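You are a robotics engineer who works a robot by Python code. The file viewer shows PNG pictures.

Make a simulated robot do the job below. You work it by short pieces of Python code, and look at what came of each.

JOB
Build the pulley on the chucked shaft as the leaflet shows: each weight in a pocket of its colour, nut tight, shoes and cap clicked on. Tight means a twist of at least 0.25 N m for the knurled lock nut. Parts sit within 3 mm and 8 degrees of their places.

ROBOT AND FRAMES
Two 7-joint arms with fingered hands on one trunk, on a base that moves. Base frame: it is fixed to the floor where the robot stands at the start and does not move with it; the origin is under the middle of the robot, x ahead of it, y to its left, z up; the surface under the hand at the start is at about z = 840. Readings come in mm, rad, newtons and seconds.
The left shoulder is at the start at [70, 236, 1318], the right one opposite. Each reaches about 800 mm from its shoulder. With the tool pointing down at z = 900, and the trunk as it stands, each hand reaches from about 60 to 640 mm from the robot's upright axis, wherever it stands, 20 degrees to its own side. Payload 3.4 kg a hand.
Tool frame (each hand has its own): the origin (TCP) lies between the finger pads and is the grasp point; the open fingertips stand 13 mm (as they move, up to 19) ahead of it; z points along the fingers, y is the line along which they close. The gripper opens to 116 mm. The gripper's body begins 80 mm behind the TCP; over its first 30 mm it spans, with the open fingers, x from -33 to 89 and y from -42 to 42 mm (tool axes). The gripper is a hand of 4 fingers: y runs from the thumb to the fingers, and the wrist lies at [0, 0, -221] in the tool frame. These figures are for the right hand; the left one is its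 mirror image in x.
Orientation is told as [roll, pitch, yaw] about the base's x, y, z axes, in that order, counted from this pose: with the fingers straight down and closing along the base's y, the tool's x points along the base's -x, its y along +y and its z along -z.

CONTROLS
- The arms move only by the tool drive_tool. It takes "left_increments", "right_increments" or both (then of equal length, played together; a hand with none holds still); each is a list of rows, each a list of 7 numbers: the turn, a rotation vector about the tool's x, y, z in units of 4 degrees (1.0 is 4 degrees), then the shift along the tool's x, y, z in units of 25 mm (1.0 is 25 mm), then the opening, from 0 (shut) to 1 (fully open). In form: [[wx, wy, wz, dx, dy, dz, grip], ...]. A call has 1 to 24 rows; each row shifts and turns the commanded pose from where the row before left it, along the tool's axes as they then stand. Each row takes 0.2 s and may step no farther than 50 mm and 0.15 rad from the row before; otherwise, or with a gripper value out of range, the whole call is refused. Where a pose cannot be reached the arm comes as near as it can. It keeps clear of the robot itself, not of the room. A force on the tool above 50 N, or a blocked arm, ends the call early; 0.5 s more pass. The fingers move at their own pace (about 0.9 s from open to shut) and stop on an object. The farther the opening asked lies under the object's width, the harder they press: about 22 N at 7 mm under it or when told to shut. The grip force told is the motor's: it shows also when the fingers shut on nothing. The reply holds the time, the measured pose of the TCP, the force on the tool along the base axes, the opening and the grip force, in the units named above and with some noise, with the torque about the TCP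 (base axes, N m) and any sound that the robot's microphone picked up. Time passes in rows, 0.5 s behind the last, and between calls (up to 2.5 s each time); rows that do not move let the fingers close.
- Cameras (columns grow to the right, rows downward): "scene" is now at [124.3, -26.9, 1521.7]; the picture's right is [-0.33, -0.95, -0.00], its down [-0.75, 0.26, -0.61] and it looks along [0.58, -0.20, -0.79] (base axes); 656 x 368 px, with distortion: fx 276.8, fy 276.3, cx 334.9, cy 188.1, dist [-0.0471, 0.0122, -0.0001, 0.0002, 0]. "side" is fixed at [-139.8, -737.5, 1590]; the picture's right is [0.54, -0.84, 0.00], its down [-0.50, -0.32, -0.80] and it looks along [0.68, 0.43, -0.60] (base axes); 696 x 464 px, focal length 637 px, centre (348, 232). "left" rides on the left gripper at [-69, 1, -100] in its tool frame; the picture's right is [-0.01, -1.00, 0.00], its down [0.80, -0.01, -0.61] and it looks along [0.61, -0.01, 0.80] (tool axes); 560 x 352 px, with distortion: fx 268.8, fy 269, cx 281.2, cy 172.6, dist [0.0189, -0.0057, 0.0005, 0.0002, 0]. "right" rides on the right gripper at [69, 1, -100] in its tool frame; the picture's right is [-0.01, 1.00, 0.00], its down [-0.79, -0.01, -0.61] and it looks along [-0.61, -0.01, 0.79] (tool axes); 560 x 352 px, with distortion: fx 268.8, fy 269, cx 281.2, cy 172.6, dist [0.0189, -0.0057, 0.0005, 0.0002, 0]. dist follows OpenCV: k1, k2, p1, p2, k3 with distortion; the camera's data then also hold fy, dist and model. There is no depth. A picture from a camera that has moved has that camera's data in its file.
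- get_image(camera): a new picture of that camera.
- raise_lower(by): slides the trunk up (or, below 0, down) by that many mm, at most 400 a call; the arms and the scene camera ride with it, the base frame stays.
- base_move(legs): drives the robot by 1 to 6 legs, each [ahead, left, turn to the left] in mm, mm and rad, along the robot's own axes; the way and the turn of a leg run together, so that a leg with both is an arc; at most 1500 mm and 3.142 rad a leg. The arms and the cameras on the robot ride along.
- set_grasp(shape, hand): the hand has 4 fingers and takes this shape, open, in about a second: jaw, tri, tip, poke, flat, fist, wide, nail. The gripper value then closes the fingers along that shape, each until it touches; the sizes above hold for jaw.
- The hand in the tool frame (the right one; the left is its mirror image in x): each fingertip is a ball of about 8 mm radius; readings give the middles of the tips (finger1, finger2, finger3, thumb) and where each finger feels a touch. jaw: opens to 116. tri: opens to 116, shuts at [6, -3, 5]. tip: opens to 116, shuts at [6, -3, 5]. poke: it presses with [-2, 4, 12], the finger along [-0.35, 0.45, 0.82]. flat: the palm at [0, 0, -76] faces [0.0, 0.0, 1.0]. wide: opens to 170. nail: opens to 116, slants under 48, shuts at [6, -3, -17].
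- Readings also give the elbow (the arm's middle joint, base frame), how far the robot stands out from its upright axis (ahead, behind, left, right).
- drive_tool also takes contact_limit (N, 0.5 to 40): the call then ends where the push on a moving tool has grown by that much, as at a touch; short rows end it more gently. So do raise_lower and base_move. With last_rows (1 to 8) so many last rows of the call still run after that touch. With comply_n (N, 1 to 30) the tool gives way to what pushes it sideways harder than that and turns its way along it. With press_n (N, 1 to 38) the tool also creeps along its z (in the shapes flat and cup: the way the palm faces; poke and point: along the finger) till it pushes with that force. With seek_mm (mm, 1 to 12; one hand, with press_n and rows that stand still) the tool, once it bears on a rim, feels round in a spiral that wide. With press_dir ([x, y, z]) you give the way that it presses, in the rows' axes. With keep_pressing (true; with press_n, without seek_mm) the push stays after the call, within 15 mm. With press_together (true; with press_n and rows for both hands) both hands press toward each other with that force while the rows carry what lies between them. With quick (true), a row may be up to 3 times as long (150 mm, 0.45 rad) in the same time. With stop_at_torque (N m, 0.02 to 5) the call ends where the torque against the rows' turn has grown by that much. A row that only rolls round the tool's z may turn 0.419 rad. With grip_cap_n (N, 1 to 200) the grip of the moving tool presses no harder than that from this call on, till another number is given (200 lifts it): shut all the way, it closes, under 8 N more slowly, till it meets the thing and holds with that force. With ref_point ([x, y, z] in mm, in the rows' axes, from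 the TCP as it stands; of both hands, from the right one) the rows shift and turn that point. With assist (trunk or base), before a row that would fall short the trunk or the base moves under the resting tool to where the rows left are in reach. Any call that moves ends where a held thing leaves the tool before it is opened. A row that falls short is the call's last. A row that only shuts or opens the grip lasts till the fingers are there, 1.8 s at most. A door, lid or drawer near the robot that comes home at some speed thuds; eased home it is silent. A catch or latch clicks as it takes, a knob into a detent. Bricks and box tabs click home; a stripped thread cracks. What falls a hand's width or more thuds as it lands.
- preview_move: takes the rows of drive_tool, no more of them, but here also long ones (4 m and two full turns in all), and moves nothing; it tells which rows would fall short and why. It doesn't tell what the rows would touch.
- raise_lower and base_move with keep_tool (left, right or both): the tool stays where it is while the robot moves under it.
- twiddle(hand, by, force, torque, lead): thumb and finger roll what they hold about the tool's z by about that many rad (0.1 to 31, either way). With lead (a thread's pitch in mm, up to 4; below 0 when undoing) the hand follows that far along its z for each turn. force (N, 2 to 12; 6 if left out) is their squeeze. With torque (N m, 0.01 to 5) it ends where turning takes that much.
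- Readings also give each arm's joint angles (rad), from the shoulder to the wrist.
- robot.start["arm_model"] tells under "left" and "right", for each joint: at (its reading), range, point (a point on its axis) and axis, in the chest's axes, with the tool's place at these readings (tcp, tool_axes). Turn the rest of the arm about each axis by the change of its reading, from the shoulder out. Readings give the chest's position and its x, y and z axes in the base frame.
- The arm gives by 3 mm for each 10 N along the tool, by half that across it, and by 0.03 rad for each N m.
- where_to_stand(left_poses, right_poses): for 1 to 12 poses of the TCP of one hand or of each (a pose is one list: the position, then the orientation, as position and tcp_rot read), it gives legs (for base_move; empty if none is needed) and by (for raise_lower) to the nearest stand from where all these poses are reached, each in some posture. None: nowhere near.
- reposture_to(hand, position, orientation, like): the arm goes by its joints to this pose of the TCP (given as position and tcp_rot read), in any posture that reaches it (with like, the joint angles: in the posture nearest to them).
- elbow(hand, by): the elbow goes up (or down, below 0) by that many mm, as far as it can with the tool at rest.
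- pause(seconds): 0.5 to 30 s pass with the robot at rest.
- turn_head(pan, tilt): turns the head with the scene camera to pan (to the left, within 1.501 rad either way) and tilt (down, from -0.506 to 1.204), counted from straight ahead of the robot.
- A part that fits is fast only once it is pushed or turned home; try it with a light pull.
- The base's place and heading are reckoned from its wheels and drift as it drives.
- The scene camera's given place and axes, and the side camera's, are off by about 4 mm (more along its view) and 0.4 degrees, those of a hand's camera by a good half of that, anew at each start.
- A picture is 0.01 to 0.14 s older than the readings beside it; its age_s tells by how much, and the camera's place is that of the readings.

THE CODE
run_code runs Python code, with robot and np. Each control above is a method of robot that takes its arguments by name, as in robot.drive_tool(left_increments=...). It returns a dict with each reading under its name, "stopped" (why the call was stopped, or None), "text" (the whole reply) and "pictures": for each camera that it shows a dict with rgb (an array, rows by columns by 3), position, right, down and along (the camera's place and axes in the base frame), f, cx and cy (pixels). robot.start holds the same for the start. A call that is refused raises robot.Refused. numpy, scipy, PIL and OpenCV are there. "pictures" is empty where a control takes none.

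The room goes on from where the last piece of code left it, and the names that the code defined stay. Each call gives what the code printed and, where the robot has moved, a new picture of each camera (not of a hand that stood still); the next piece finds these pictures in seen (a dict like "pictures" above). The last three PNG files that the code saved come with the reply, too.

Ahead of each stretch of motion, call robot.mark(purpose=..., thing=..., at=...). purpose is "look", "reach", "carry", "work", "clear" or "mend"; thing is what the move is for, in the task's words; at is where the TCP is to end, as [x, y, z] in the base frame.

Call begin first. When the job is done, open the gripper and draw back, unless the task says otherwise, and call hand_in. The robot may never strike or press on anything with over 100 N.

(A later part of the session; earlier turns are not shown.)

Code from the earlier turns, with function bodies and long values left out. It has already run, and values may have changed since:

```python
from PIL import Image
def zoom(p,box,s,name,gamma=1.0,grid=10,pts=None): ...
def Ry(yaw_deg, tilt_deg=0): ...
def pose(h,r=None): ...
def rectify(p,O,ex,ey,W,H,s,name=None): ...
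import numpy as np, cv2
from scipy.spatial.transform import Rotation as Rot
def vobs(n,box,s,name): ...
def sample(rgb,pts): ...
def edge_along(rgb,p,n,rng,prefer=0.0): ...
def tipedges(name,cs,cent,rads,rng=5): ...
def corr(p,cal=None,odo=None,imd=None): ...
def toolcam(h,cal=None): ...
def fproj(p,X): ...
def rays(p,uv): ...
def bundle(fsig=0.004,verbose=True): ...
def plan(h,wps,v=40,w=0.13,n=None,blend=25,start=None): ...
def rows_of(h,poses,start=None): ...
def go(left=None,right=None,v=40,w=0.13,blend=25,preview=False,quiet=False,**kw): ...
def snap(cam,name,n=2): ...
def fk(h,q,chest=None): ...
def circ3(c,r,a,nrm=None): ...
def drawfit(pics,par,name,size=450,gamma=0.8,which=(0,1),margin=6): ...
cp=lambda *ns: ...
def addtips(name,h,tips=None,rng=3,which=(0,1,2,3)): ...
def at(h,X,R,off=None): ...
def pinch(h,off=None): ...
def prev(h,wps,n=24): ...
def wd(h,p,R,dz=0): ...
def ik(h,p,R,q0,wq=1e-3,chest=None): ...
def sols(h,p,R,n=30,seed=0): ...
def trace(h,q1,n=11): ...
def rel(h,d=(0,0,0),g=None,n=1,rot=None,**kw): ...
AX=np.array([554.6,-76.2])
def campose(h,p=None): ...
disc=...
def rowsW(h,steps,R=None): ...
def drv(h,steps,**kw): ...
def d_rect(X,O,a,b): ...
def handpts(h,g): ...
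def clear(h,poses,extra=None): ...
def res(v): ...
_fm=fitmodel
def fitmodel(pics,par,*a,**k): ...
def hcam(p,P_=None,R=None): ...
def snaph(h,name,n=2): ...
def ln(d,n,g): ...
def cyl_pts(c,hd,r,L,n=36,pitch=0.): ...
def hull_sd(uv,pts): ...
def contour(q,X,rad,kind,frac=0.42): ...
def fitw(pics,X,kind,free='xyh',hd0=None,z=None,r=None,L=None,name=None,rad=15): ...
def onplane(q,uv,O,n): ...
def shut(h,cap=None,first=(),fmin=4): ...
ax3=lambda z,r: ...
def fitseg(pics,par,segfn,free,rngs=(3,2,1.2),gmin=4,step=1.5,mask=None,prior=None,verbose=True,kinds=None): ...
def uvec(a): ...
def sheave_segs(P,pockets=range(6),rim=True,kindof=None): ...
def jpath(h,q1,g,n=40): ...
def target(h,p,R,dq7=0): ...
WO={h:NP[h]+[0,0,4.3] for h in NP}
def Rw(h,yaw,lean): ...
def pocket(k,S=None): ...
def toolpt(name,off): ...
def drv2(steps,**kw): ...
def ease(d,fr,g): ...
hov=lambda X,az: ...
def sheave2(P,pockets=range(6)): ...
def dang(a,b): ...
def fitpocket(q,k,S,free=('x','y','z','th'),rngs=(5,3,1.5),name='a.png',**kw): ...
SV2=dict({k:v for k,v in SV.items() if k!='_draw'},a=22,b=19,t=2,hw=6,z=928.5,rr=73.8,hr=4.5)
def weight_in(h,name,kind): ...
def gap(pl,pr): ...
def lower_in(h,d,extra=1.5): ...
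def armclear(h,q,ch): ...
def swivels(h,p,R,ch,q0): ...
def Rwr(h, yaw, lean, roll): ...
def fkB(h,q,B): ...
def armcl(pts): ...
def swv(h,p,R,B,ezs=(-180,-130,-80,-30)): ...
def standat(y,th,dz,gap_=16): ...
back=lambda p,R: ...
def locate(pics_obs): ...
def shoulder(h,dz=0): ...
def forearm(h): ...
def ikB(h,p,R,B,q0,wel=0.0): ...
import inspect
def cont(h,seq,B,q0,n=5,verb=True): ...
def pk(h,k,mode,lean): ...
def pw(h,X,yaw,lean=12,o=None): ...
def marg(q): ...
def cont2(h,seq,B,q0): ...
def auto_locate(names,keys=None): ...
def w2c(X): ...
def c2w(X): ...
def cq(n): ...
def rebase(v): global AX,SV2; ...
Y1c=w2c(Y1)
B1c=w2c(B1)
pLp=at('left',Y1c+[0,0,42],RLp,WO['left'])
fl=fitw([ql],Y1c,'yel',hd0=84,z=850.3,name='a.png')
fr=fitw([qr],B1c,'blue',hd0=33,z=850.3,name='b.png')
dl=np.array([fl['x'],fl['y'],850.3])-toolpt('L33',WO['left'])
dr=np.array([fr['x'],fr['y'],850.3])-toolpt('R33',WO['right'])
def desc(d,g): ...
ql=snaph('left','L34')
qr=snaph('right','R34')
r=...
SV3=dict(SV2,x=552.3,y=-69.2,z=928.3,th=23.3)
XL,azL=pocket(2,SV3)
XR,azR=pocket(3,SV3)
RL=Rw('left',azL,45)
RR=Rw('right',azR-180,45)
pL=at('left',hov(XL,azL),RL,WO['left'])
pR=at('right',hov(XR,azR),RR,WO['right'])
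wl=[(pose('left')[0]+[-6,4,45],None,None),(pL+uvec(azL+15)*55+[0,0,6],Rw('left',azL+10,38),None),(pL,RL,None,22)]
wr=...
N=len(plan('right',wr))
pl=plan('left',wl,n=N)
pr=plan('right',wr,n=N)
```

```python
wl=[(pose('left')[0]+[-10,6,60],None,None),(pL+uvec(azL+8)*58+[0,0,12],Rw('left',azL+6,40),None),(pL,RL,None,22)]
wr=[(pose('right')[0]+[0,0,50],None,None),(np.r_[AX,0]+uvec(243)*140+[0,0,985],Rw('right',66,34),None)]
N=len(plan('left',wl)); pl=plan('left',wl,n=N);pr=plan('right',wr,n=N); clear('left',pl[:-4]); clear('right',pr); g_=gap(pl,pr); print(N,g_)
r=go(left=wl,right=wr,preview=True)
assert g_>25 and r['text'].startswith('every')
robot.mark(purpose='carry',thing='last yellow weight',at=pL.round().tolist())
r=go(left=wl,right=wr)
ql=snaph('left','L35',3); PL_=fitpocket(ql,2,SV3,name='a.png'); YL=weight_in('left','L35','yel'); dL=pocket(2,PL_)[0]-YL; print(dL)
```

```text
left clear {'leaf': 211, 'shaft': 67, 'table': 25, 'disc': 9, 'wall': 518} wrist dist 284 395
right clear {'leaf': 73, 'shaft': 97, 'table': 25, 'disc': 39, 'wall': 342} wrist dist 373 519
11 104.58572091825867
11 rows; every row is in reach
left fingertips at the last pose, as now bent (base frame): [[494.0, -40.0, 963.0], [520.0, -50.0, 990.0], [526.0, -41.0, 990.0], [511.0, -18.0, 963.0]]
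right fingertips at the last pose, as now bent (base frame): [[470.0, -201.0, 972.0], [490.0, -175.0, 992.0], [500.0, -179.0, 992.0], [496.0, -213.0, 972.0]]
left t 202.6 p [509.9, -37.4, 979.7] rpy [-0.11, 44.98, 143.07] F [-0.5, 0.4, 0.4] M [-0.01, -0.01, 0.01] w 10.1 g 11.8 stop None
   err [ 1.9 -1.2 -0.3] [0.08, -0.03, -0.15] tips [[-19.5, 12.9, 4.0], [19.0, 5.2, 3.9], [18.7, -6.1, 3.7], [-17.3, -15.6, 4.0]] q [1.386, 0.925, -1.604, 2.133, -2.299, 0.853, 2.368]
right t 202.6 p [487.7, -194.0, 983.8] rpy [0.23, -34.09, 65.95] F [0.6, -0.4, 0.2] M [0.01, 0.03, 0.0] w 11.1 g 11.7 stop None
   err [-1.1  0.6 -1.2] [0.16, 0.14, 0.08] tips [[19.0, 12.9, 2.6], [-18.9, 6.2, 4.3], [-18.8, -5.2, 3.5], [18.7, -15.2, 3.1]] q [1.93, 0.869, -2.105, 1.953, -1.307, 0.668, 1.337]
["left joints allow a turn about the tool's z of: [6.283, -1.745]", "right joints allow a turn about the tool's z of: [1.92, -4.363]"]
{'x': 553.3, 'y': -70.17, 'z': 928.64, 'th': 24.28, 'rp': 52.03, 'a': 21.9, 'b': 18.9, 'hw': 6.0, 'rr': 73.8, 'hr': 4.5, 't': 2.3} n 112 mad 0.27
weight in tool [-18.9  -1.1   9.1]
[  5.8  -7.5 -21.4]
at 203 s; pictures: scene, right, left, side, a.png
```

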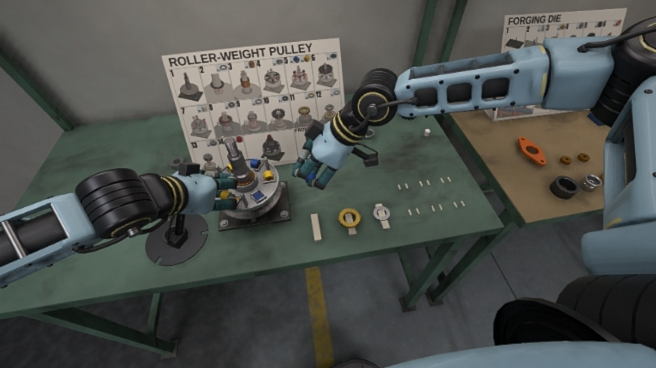

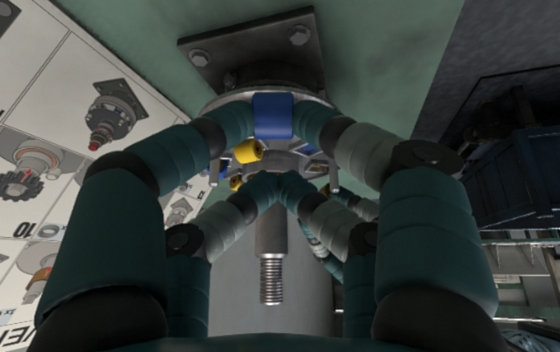

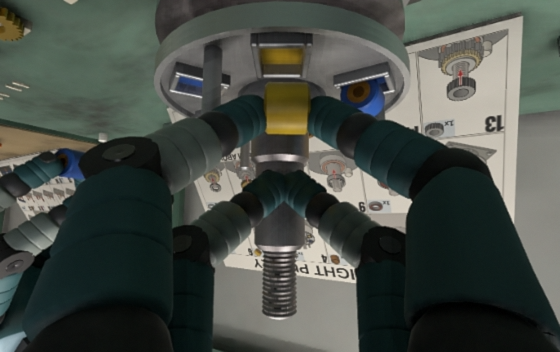

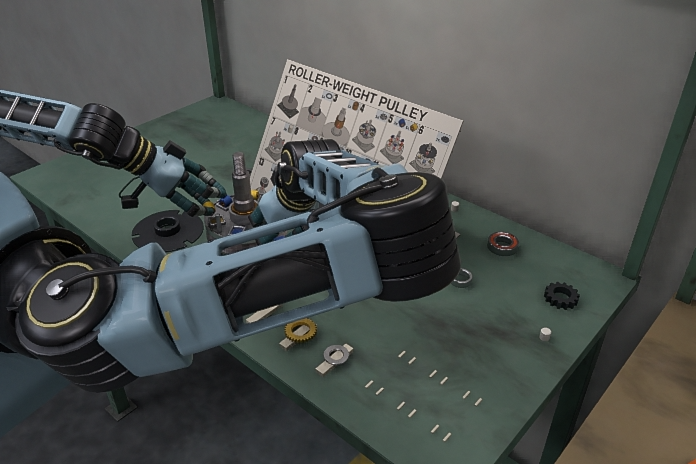

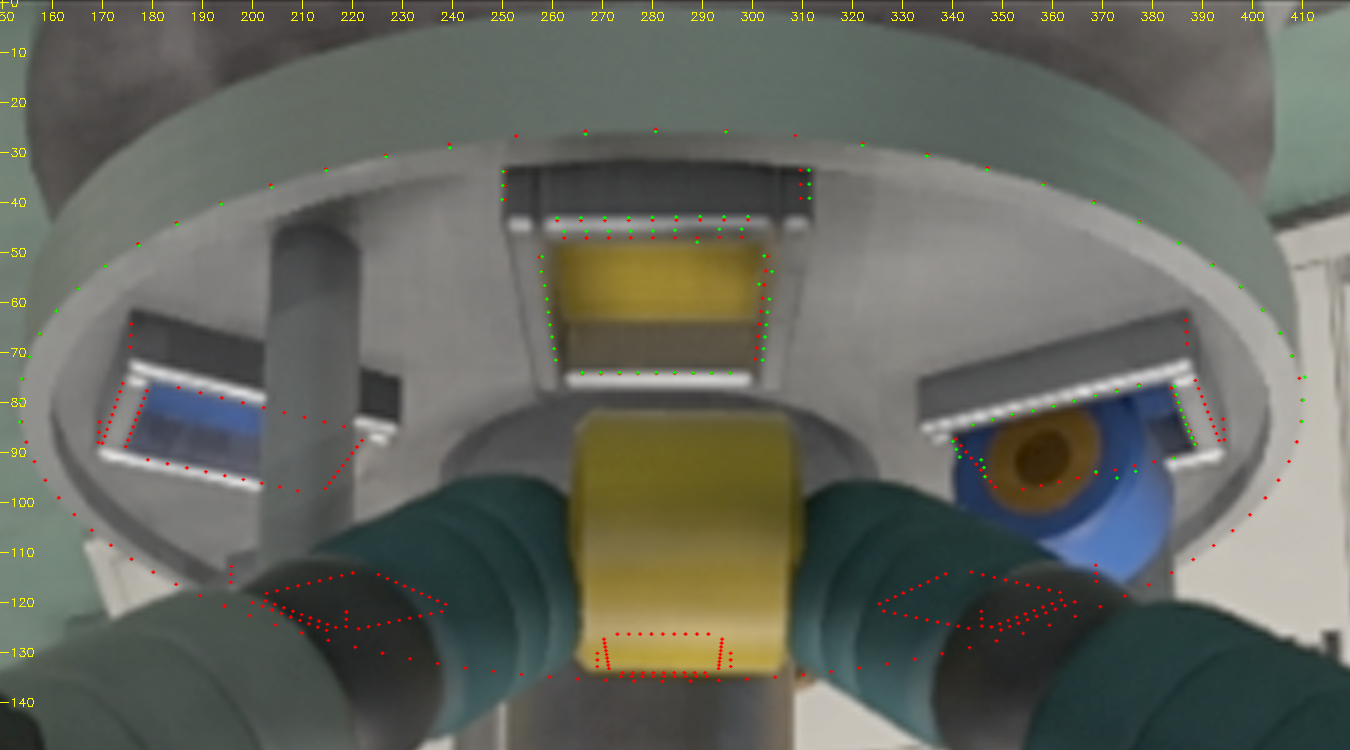

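```python
dL=np.array([6.0,-7.2,-21.6]); robot.mark(purpose='carry',thing='last yellow weight',at=(pose('left')[0]+dL).round().tolist())
p0=pose('left')[0]; r=lower_in('left',dL); print(pose('left')[0]-p0)
ql=snaph('left','L36'); zoom(ql,(150,20,420,170),5,'a.png',0.7);
```

```text
left t 205.2 p [515.2, -45.3, 958.4] rpy [-0.11, 44.81, 143.01] F [-0.2, -0.2, 0.9] M [-0.02, 0.0, 0.01] w 10.1 g 12.0 stop stopped in row 9 (left hand): the force on the tool changed by as much as was asked; the commanded pose now lies on the row's line, as far along as the tool got
   tips [[-19.5, 12.9, 4.0], [19.0, 5.2, 3.9], [18.7, -6.1, 3.7], [-17.3, -15.6, 4.0]] [] [[-19.6, 8.0, 3.5], None, None, [-18.5, -9.3, 3.1]]
[  5.3  -7.9 -21.3]
at 205 s; pictures: scene, left, side, a.png
```

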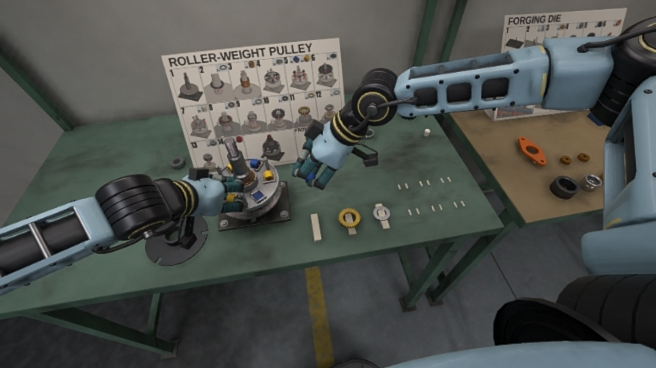

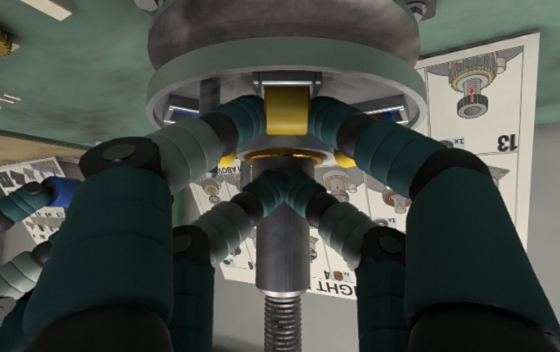

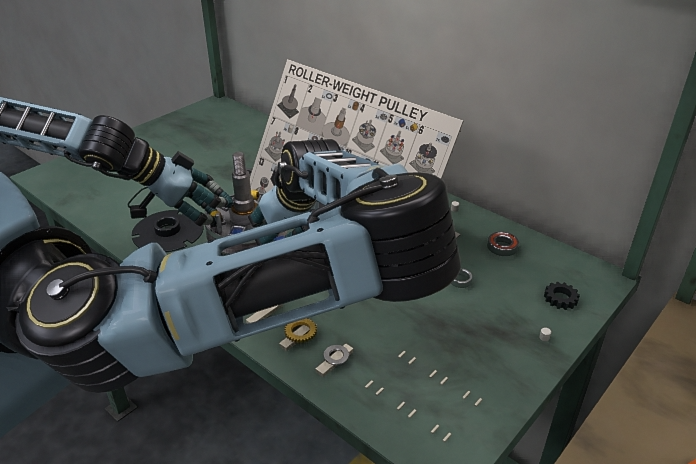

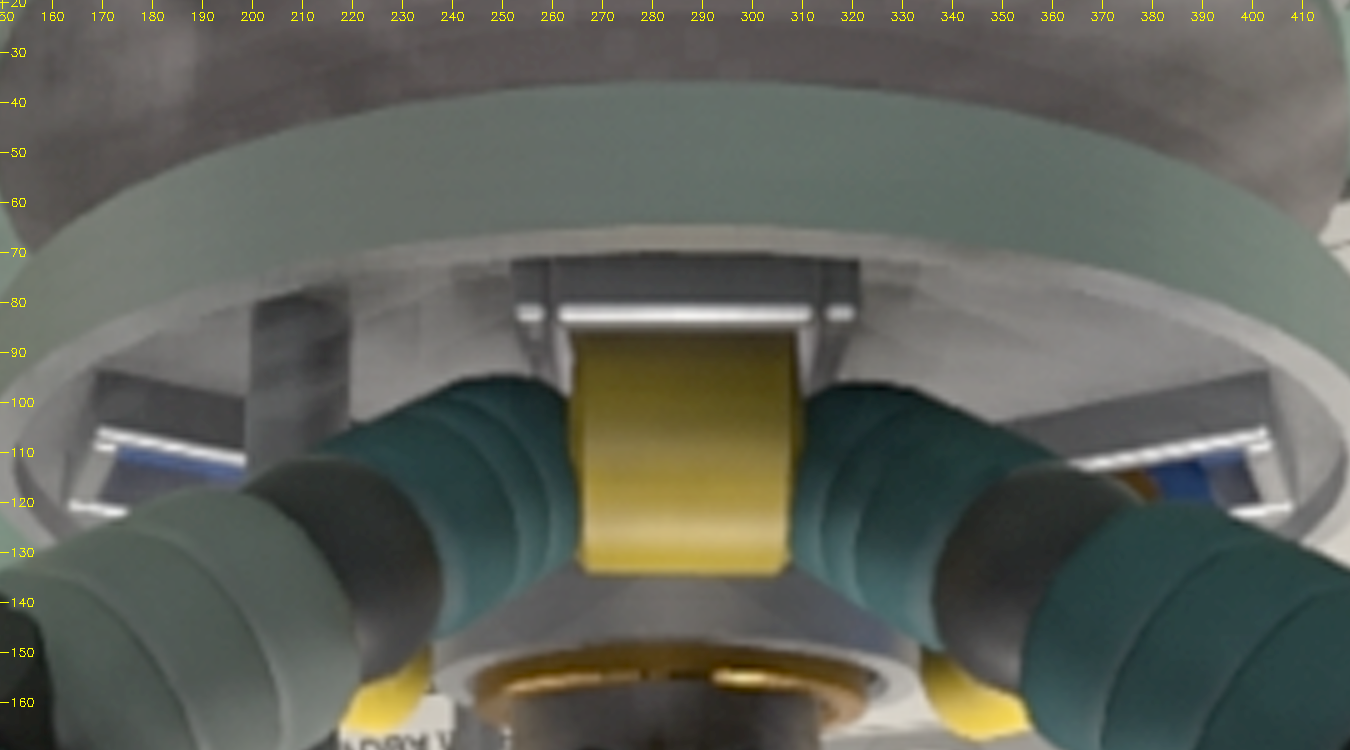

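```python
snap('side','d3',4)
qs=[cq(n) for n in('s3a','s3b','l3a','d3')]
O_=np.array([430,215,843.]); ims=[rectify(q,O_,np.array([1.,0,0]),np.array([0,-1.,0]),190,190,2.4) for q in qs]
o=np.hstack(ims[:3]); o=(255*(o/255.)**0.6).astype(np.uint8); Image.fromarray(o).save('a.png')
zoom(qs[2],(300,30,470,160),7,'b.png',0.55)
zoom(qs[3],(120,195,215,265),12,'c.png',0.55);
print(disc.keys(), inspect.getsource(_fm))
```

```text
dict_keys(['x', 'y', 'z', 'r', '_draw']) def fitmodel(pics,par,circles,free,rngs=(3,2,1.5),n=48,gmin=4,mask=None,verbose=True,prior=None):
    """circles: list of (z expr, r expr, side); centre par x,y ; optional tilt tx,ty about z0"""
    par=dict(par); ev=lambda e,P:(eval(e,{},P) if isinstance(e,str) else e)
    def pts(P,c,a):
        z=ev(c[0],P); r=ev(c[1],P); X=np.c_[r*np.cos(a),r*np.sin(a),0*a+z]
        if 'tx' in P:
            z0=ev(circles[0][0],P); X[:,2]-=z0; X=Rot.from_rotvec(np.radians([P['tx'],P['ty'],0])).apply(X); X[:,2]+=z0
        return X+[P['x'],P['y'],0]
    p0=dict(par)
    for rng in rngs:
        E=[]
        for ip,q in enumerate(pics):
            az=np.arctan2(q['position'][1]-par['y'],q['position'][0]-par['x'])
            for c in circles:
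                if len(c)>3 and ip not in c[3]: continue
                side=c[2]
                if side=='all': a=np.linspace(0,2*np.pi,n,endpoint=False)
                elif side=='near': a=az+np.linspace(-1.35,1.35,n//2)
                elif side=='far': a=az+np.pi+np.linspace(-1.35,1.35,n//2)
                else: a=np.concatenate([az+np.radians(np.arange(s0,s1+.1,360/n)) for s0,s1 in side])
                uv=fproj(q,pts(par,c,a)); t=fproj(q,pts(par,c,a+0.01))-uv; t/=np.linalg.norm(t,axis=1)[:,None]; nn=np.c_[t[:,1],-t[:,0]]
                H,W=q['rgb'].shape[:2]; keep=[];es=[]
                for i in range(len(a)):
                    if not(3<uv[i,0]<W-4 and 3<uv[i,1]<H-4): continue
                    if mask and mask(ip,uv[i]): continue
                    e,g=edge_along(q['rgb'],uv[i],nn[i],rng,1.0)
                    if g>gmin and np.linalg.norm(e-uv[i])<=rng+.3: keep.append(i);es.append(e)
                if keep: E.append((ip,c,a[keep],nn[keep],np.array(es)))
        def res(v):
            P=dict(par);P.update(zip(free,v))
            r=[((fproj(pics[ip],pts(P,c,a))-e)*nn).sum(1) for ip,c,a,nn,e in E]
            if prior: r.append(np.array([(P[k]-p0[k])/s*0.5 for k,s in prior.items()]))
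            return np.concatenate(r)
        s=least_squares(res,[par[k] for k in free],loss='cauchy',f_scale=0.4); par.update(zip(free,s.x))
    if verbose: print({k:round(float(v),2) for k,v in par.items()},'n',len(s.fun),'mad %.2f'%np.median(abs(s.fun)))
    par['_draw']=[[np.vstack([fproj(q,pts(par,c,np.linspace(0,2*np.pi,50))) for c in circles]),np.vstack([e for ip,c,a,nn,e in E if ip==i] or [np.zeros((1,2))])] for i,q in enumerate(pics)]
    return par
at 205 s; pictures: a.png, b.png, c.png
```

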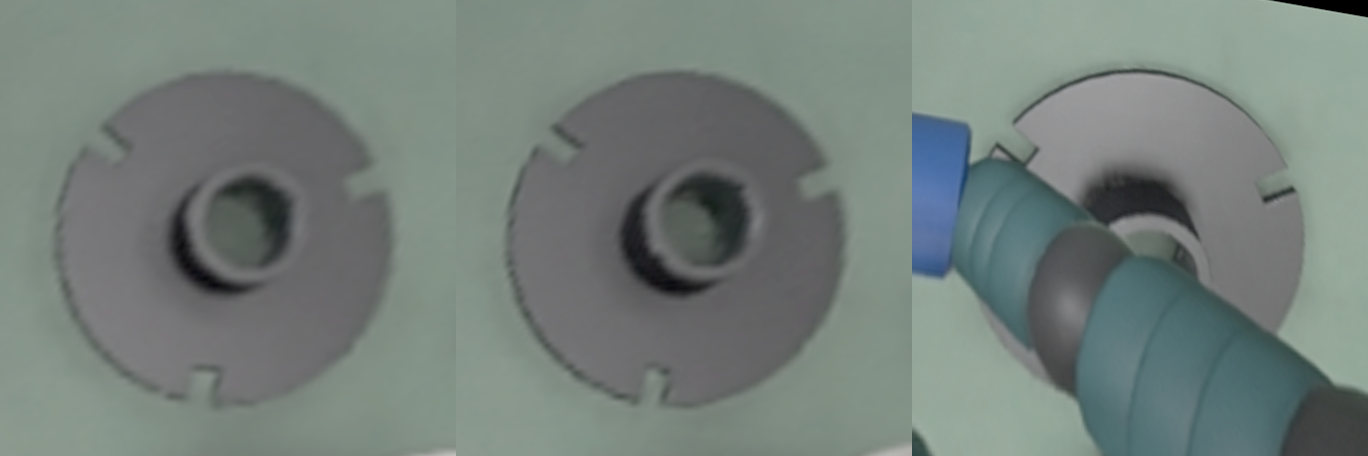

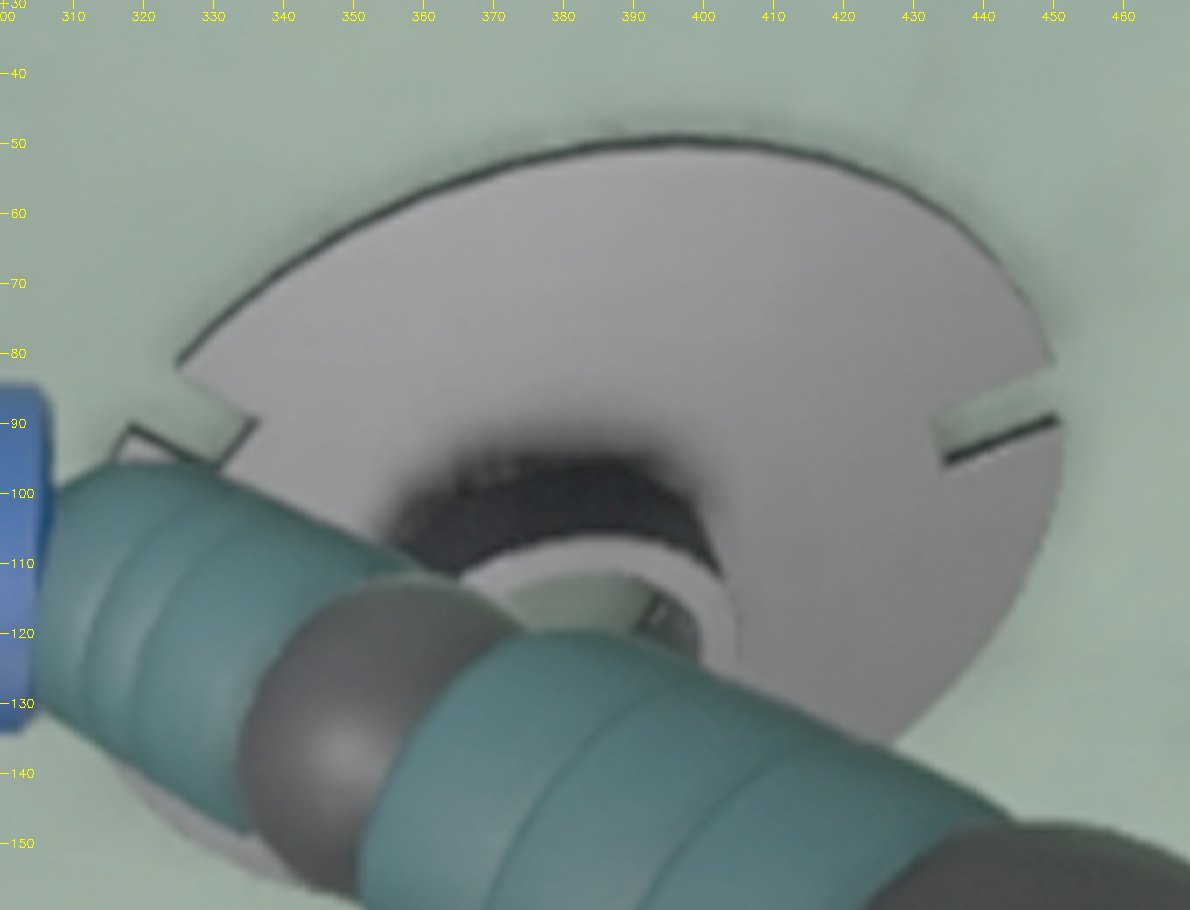

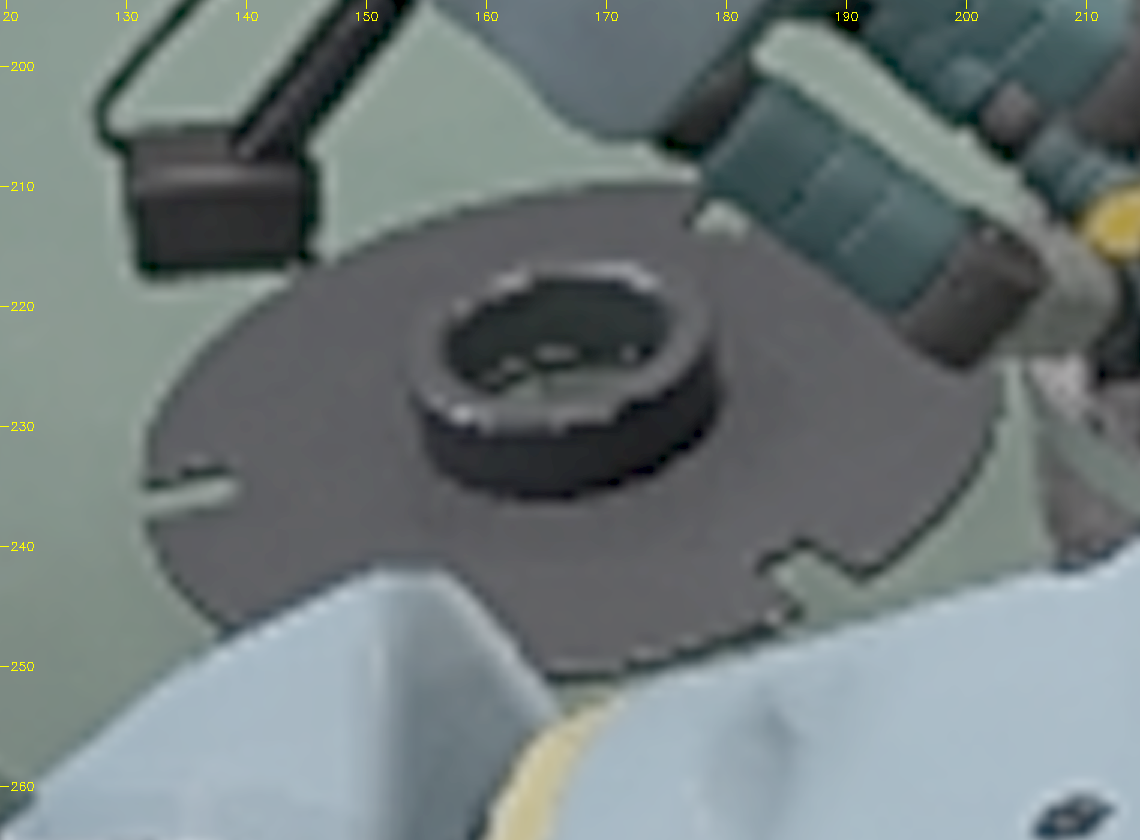

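```python
def plate_seg(P):
    c=np.array([P['x'],P['y'],P['z']]); X=[];T=[];tags=[]
    for a in np.arange(0,360,4.):
        if min(abs(dang(a,P['th']+120*k)) for k in range(3))<0: continue
        X.append(uvec(P['th']+a+2)*P['r']);T.append(uvec(P['th']+a+92));tags.append(('rgb',a+2,'rim'))
    for k in range(3):
        e=uvec(P['th']+120*k); f=uvec(P['th']+120*k+90)
        for s in(-1,1):
            for t in np.linspace(0.2,0.85,5): X.append(e*(P['rs']+(P['r']-P['rs'])*t)+f*s*P['w']/2);T.append(e);tags.append(('rgb',k,'slot'))
        for t in(-.25,0,.25): X.append(e*P['rs']+f*t*P['w']);T.append(f);tags.append(('rgb',k,'end'))
    for a in np.arange(0,360,9.):
        for nm,r_,h_ in(('ho',P['ro'],P['h']),('hi',P['ri'],P['h']),('hb',P['ro'],0)):
            X.append(uvec(a)*r_+[0,0,h_]);T.append(uvec(a+90));tags.append(('rgb',a,nm))
    X=np.array(X);T=np.array(T)
    if 'tx' in P: Q=Rot.from_rotvec(np.radians([P['tx'],P['ty'],0])); X=Q.apply(X);T=Q.apply(T)
    return X+c,T,tags
PLT=dict(x=523.3,y=115.8,z=842.0,r=70,th=21,rs=55,w=10,ro=23,ri=18,h=15)
def pmask(pics,P,occl=None):
    def m(ip,t,uv,X):
        q=pics[ip]; az=np.degrees(np.arctan2(*(q['position'][:2]-[P['x'],P['y']])[::-1]))
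        if t[2]=='rim' and min(abs(dang(t[1],120*k)) for k in range(3))<7: return True
        if t[2]=='hb' and abs(dang(t[1],az))>60: return True
        if t[2]=='ho' and abs(dang(t[1],az))>75: return True
        return bool(occl and occl(ip,uv))
    return m
def occ(ip,uv):
    if ip==2: return uv[1]>96+max(0,uv[0]-330)*0.42-2 or uv[0]<316
    if ip==3: return (uv[1]>240 and uv[0]<170) or uv[1]>247 or (uv[0]>176 and uv[1]<215+(uv[0]-176)*0.5) or (uv[0]<148 and uv[1]<220)
    return False
PLT=fitseg(qs,PLT,plate_seg,['x','y','r','th','rs','w','ro','ri','h'],mask=pmask(qs,PLT,occ),rngs=(2,1.5,1.2),gmin=2.5)
drawfit(qs,PLT,'a.png',380,0.55)
```

```text
{'x': 522.67, 'y': 115.59, 'z': 842.0, 'r': 70.68, 'th': 21.49, 'rs': 55.67, 'w': 8.43, 'ro': 23.64, 'ri': 18.54, 'h': 17.35} n 595 mad 0.25
at 205 s; pictures: a.png
```

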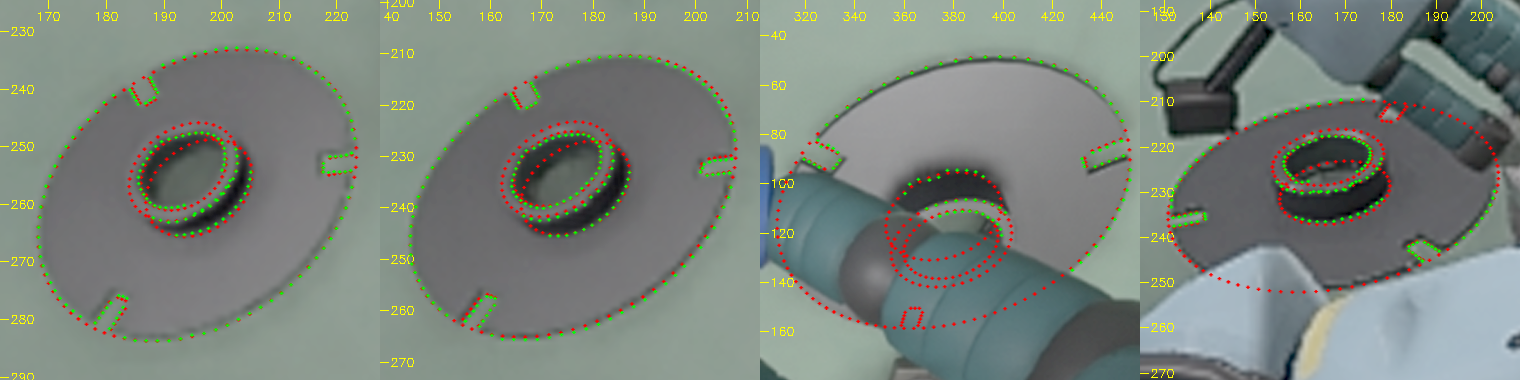

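```python
zl=pose('left')[1][:,2]
robot.mark(purpose='clear',thing='last yellow weight',at=(pose('left')[0]-zl*14).round().tolist())
r=drv('left',[((0,0,0),0.165)]+ease(-zl*14,[1,2],0.165))
SV3=dict(SV3,x=552.6,y=-69.4,th=23.7)
XR,azR=pocket(3,SV3); RR=Rw('right',azR-180,45); pR=at('right',hov(XR,azR),RR,WO['right'])
RP=Ry(81.5); pP=np.array([PLT['x'],PLT['y'],905])
wl=[(pose('left')[0]-zl*45,None,0.165),((490,85,985),Rw('left',110,22),0.45),(pP,RP,0.45,28)]
wr=[(np.r_[AX,0]+uvec(228)*125+[0,0,992],Rw('right',50,40),None,12),(pR+uvec(azR)*32+[0,0,12],RR,None,20),(pR,RR,None,20)]
N=max(len(plan('left',wl)),len(plan('right',wr))); pl=plan('left',wl,n=N);pr=plan('right',wr,n=N); clear('left',pl[1:]); clear('right',pr[:-3]); print(N,gap(pl,pr),pR)
r=go(left=wl,right=wr,preview=True);
```

```text
left t 207.1 p [507.4, -38.8, 969.2] rpy [-0.06, 44.86, 143.01] F [-0.6, 0.9, 0.8] M [0.02, 0.0, 0.0] w 16.7 g 0.1 stop None
   tips [[-18.0, 17.6, 4.5], [18.5, 15.9, 4.8], [18.8, -16.3, 5.5], [-18.2, -15.6, 4.0]] [] None
left clear {'leaf': 143, 'shaft': 49, 'table': 52, 'disc': 19, 'wall': 442} wrist dist 308 463
right clear {'leaf': 198, 'shaft': 41, 'table': 122, 'disc': 8, 'wall': 450} wrist dist 311 367
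13 99.26625817043605 [502.  -91.6 980. ]
13 rows; every row is in reach
left fingertips at the last pose, as now bent (base frame): [[509.0, 138.0, 900.0], [506.0, 100.0, 899.0], [536.0, 96.0, 899.0], [542.0, 132.0, 900.0]]
right fingertips at the last pose, as now bent (base frame): [[486.0, -84.0, 965.0], [514.0, -79.0, 991.0], [519.0, -89.0, 991.0], [498.0, -110.0, 965.0]]
at 207 s; pictures: scene, left, side
```

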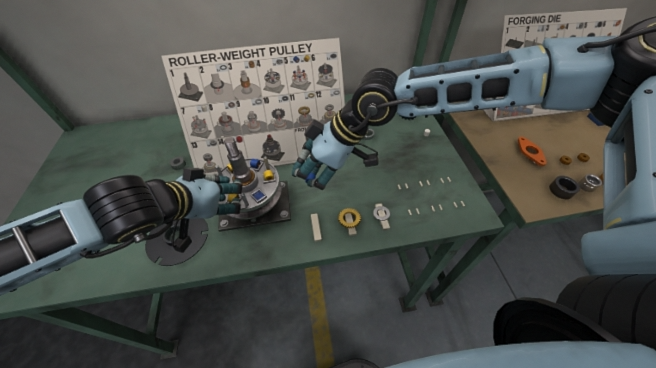

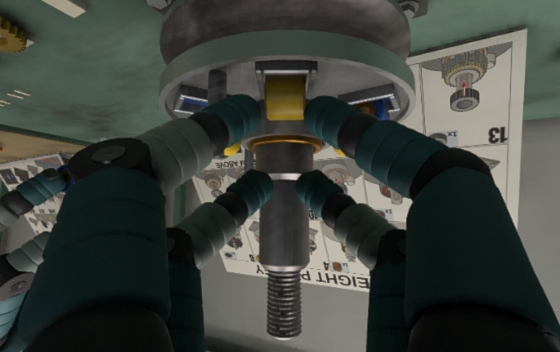

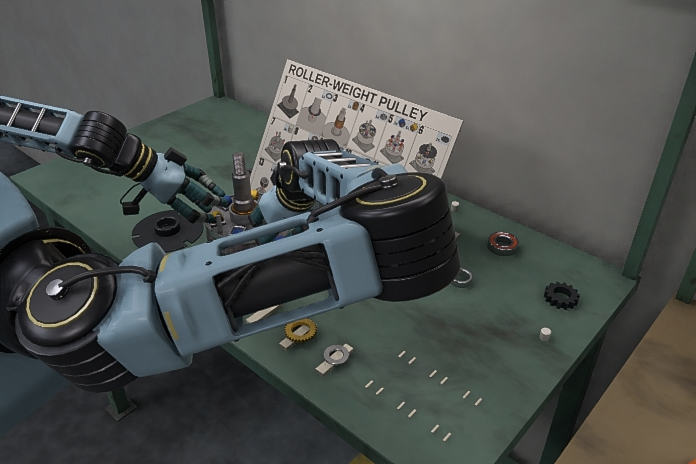

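```python
robot.mark(purpose='carry',thing='last blue weight',at=pR.round().tolist())
r=go(left=wl,right=wr)
qr=snaph('right','R36',3); PR_=fitpocket(qr,3,SV3,name='a.png'); YR=weight_in('right','R36','blue'); dR=pocket(3,PR_)[0]-YR; print(dR)
ql=snaph('left','L37',3)
```

```text
left t 210.5 p [523.5, 117.4, 904.6] rpy [-0.06, 0.29, 81.53] F [-0.2, 0.4, 0.0] M [-0.04, -0.01, 0.0] w 51.3 g 0.1 stop None
   err [ 0.8  1.8 -0.4] [-0.29, -0.01, 0.03] tips [[-19.2, 33.8, 5.6], [18.7, 34.3, 4.8], [19.5, -33.9, 5.6], [-17.8, -34.2, 4.8]] q [1.524, 0.764, -1.747, 1.508, -1.592, 1.356, 0.599]
right t 210.5 p [500.8, -90.3, 982.3] rpy [-0.29, -44.86, 24.01] F [0.0, -0.6, 0.0] M [-0.02, -0.02, -0.02] w 11.1 g 12.2 stop None
   err [-1.2  1.3  2.3] [-0.24, 0.04, 0.1] tips [[19.0, 12.9, 2.6], [-18.9, 6.2, 4.3], [-18.8, -5.2, 3.5], [18.7, -15.2, 3.1]] q [1.466, 0.518, -1.689, 2.044, -2.494, 1.183, 2.892]
["left joints allow a turn about the tool's z of: [3.491, -2.269]", "right joints allow a turn about the tool's z of: [0.698, -6.283]"]
{'x': 552.75, 'y': -68.78, 'z': 927.73, 'th': 24.9, 'rp': 52.03, 'a': 21.9, 'b': 18.9, 'hw': 6.0, 'rr': 73.8, 'hr': 4.5, 't': 2.3} n 109 mad 0.21
weight in tool [17.8 -1.2  8.7]
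[  9.5   3.3 -25.1]
at 210 s; pictures: scene, right, left, side, a.png
```

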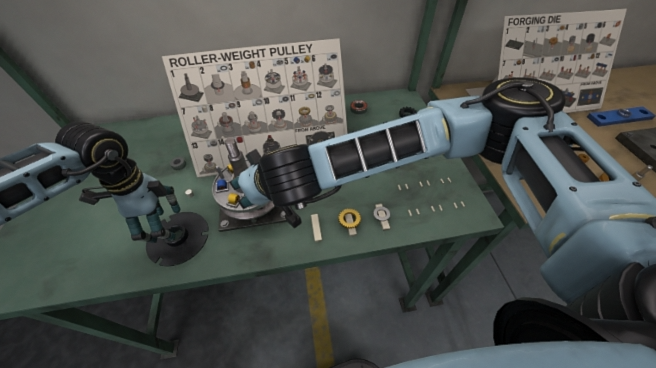

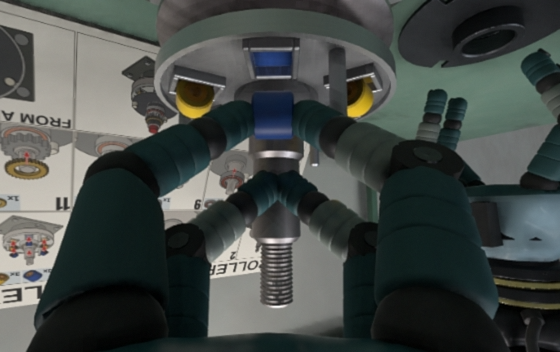

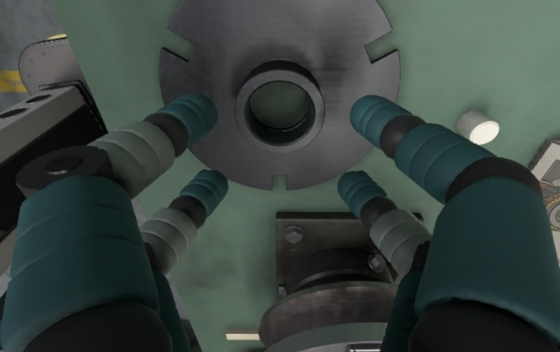

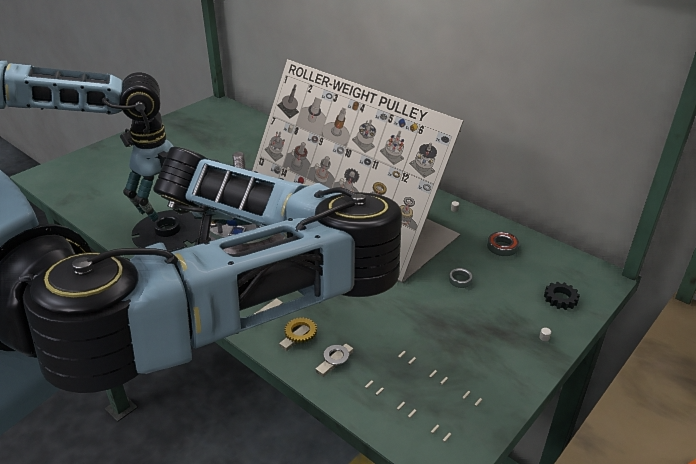

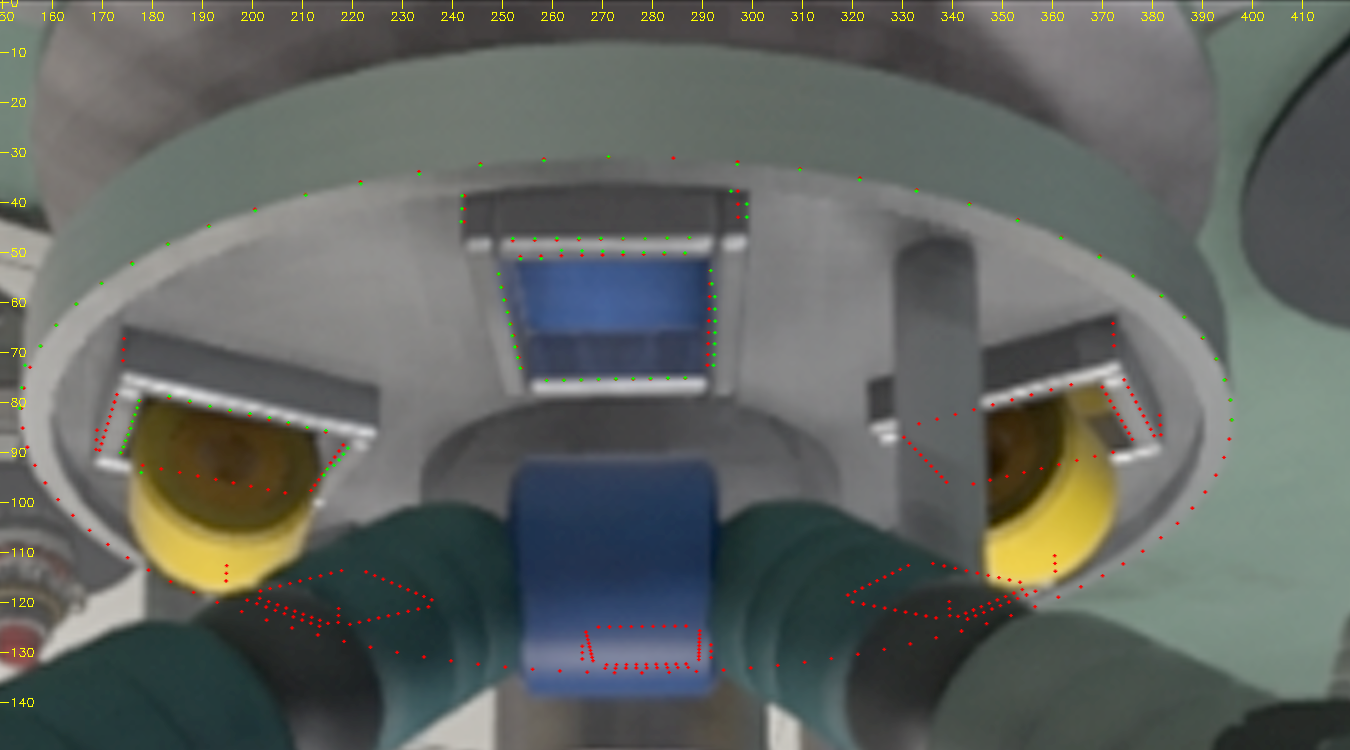

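```python
dR=np.array([9.4,3.5,-24.8]); robot.mark(purpose='carry',thing='last blue weight',at=(pose('right')[0]+dR).round().tolist())
p0=pose('right')[0]; r=lower_in('right',dR); print(pose('right')[0]-p0)
qr=snaph('right','R37'); zoom(qr,(150,20,420,170),5,'a.png',0.7)
ql=snaph('left','L38',3)
def occL(ip,uv): return uv[1]>92 and abs(uv[0]-283)>52 
PL2=fitseg([ql],PLT,plate_seg,['x','y','th','rs','w','ro','ri','h','r'],mask=pmask([ql],PLT,occL),rngs=(4,2,1.2),gmin=2.5)
zoom(ql,(150,0,410,200),5,'b.png',0.6,pts=PL2['_draw'][0]);
```

```text
right t 213.1 p [511.1, -87.8, 958.1] rpy [-0.29, -44.86, 24.01] F [0.2, 1.1, 1.9] M [0.02, 0.02, 0.01] w 11.1 g 11.5 stop stopped in row 9 (right hand): the force on the tool changed by as much as was asked; the commanded pose now lies on the row's line, as far along as the tool got
   tips [[19.0, 12.9, 2.6], [-18.9, 6.2, 4.3], [-18.8, -5.2, 3.5], [18.7, -15.2, 3.1]] [] [[18.5, 7.7, 4.2], None, None, [19.3, -8.7, 3.5]]
[ 10.3   2.5 -24.2]
{'x': 521.21, 'y': 116.16, 'z': 842.0, 'r': 70.66, 'th': 21.81, 'rs': 54.92, 'w': 10.04, 'ro': 24.67, 'ri': 19.67, 'h': 18.08} n 134 mad 0.17
at 213 s; pictures: scene, right, side, a.png, b.png
```

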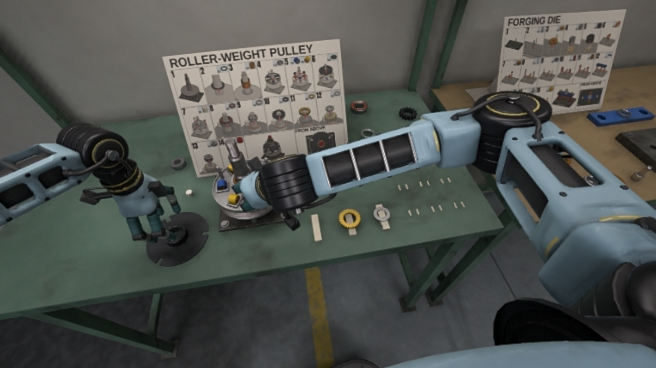

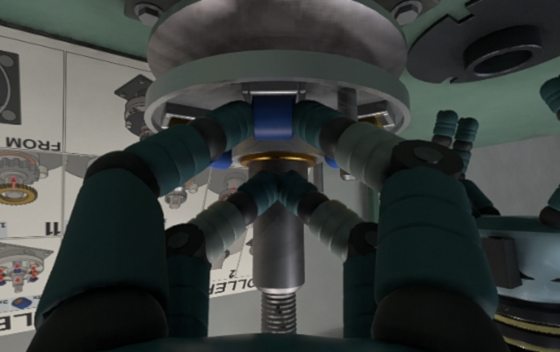

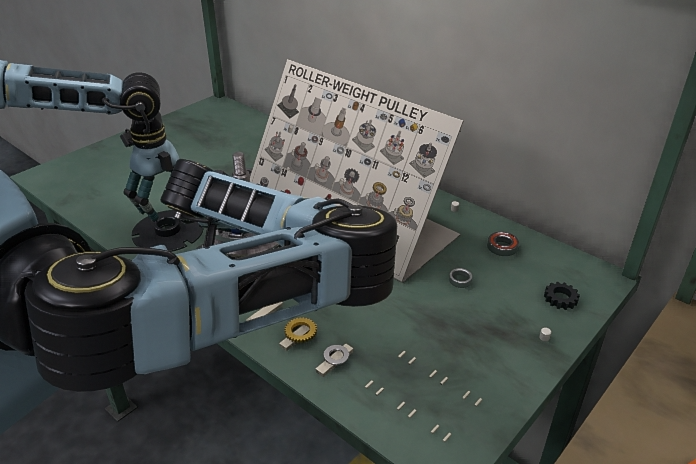

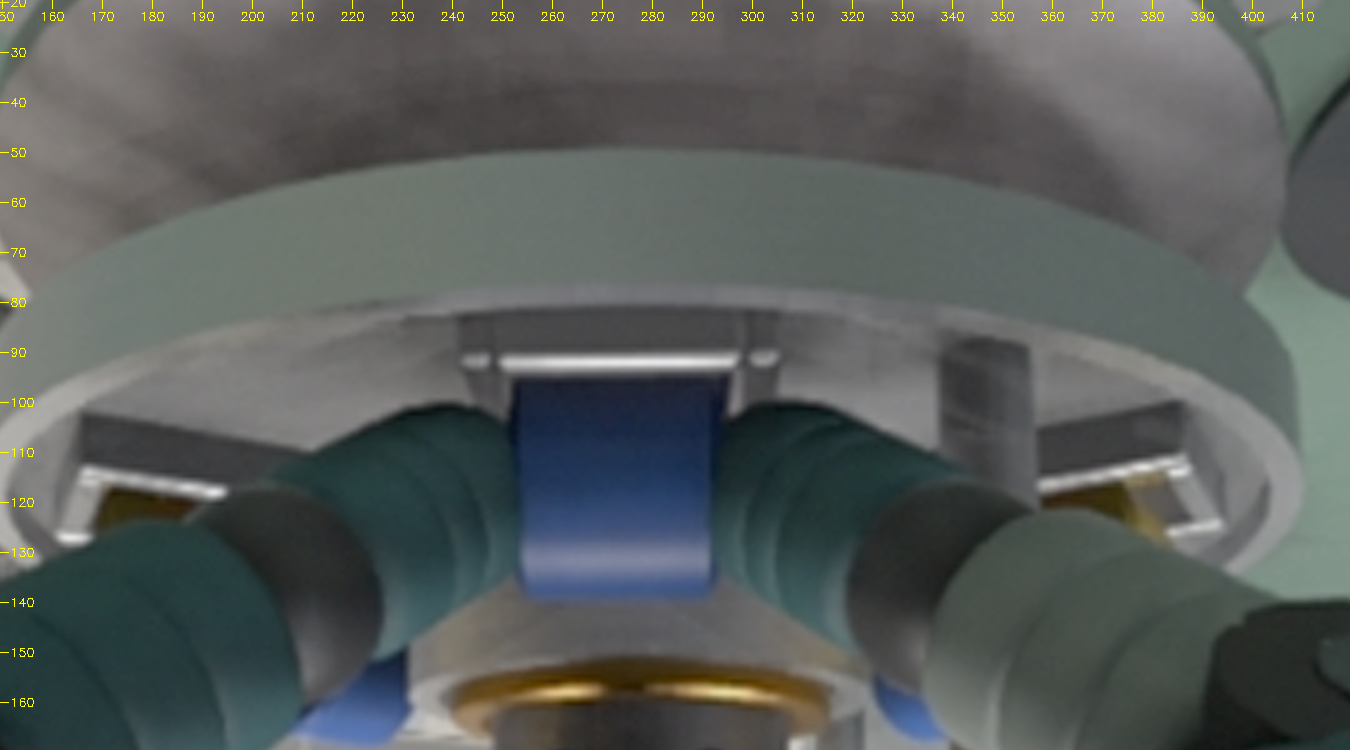

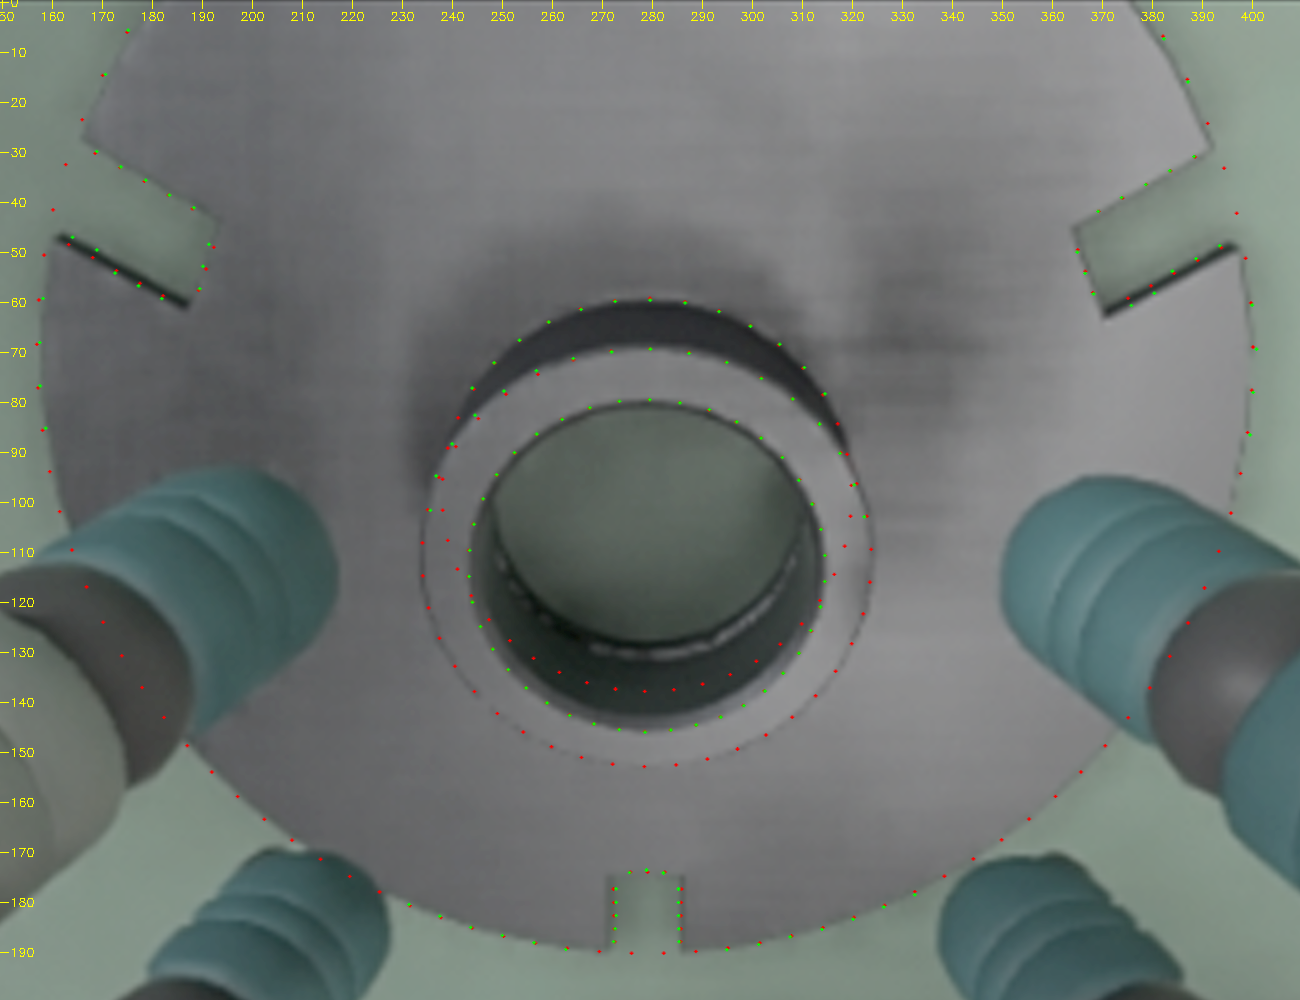

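```python
zr=pose('right')[1][:,2]
robot.mark(purpose='clear',thing='last blue weight',at=(pose('right')[0]-zr*14).round().tolist())
r=drv('right',[((0,0,0),0.165)]+ease(-zr*14,[1,2],0.165))
qr=snaph('right','R38',3)
ShR=w2c((645.8,-617.5,849)); ShL=w2c((644.6,78.8,849)); print(ShR,ShL)
for yaw in(-10,5,20,35):
    R=Rw('right',yaw,42); p=at('right',ShR,R); print(yaw,round(wd('right',p,R)),end=' ')
    prev('right',[(pose('right')[0]-zr*45,None,None),((470,-330,1000),Rw('right',(yaw+24)/2,43),None),(p+[0,0,40],R,None),(p,R,None)])
A=np.r_[AX,0]
prev('left',[((521,116,860),None,None),((525,100,1085),Ry(95),None),(A+[0,0,1085],Ry(114),None),(A+[0,0,979],Ry(114),None)]);
```

```text
right t 214.9 p [500.9, -92.5, 967.2] rpy [-0.34, -44.98, 24.01] F [0.2, 0.2, -0.2] M [0.0, 0.01, 0.01] w 13.2 g 0.0 stop None
   tips [[18.6, 16.6, 4.2], [-19.0, 8.7, 5.1], [-18.8, -8.7, 5.7], [19.5, -14.2, 4.1]] [] None
[ 646.7 -610.7  849. ] [641.5  85.6 849. ]
-10 536 every row is in reach
5 552 every row is in reach
20 576 every row is in reach
35 607 right hand would fall short: row 22, 23, 24 (row 22: the arm is stretched; short by 21.0 mm and 0.0 rad; the last pose is in reach with the trunk moved by -150.0 mm; with assist the robot looks for a place from which the rows are in reach)
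every row is in reach
at 215 s; pictures: scene, right, side
```

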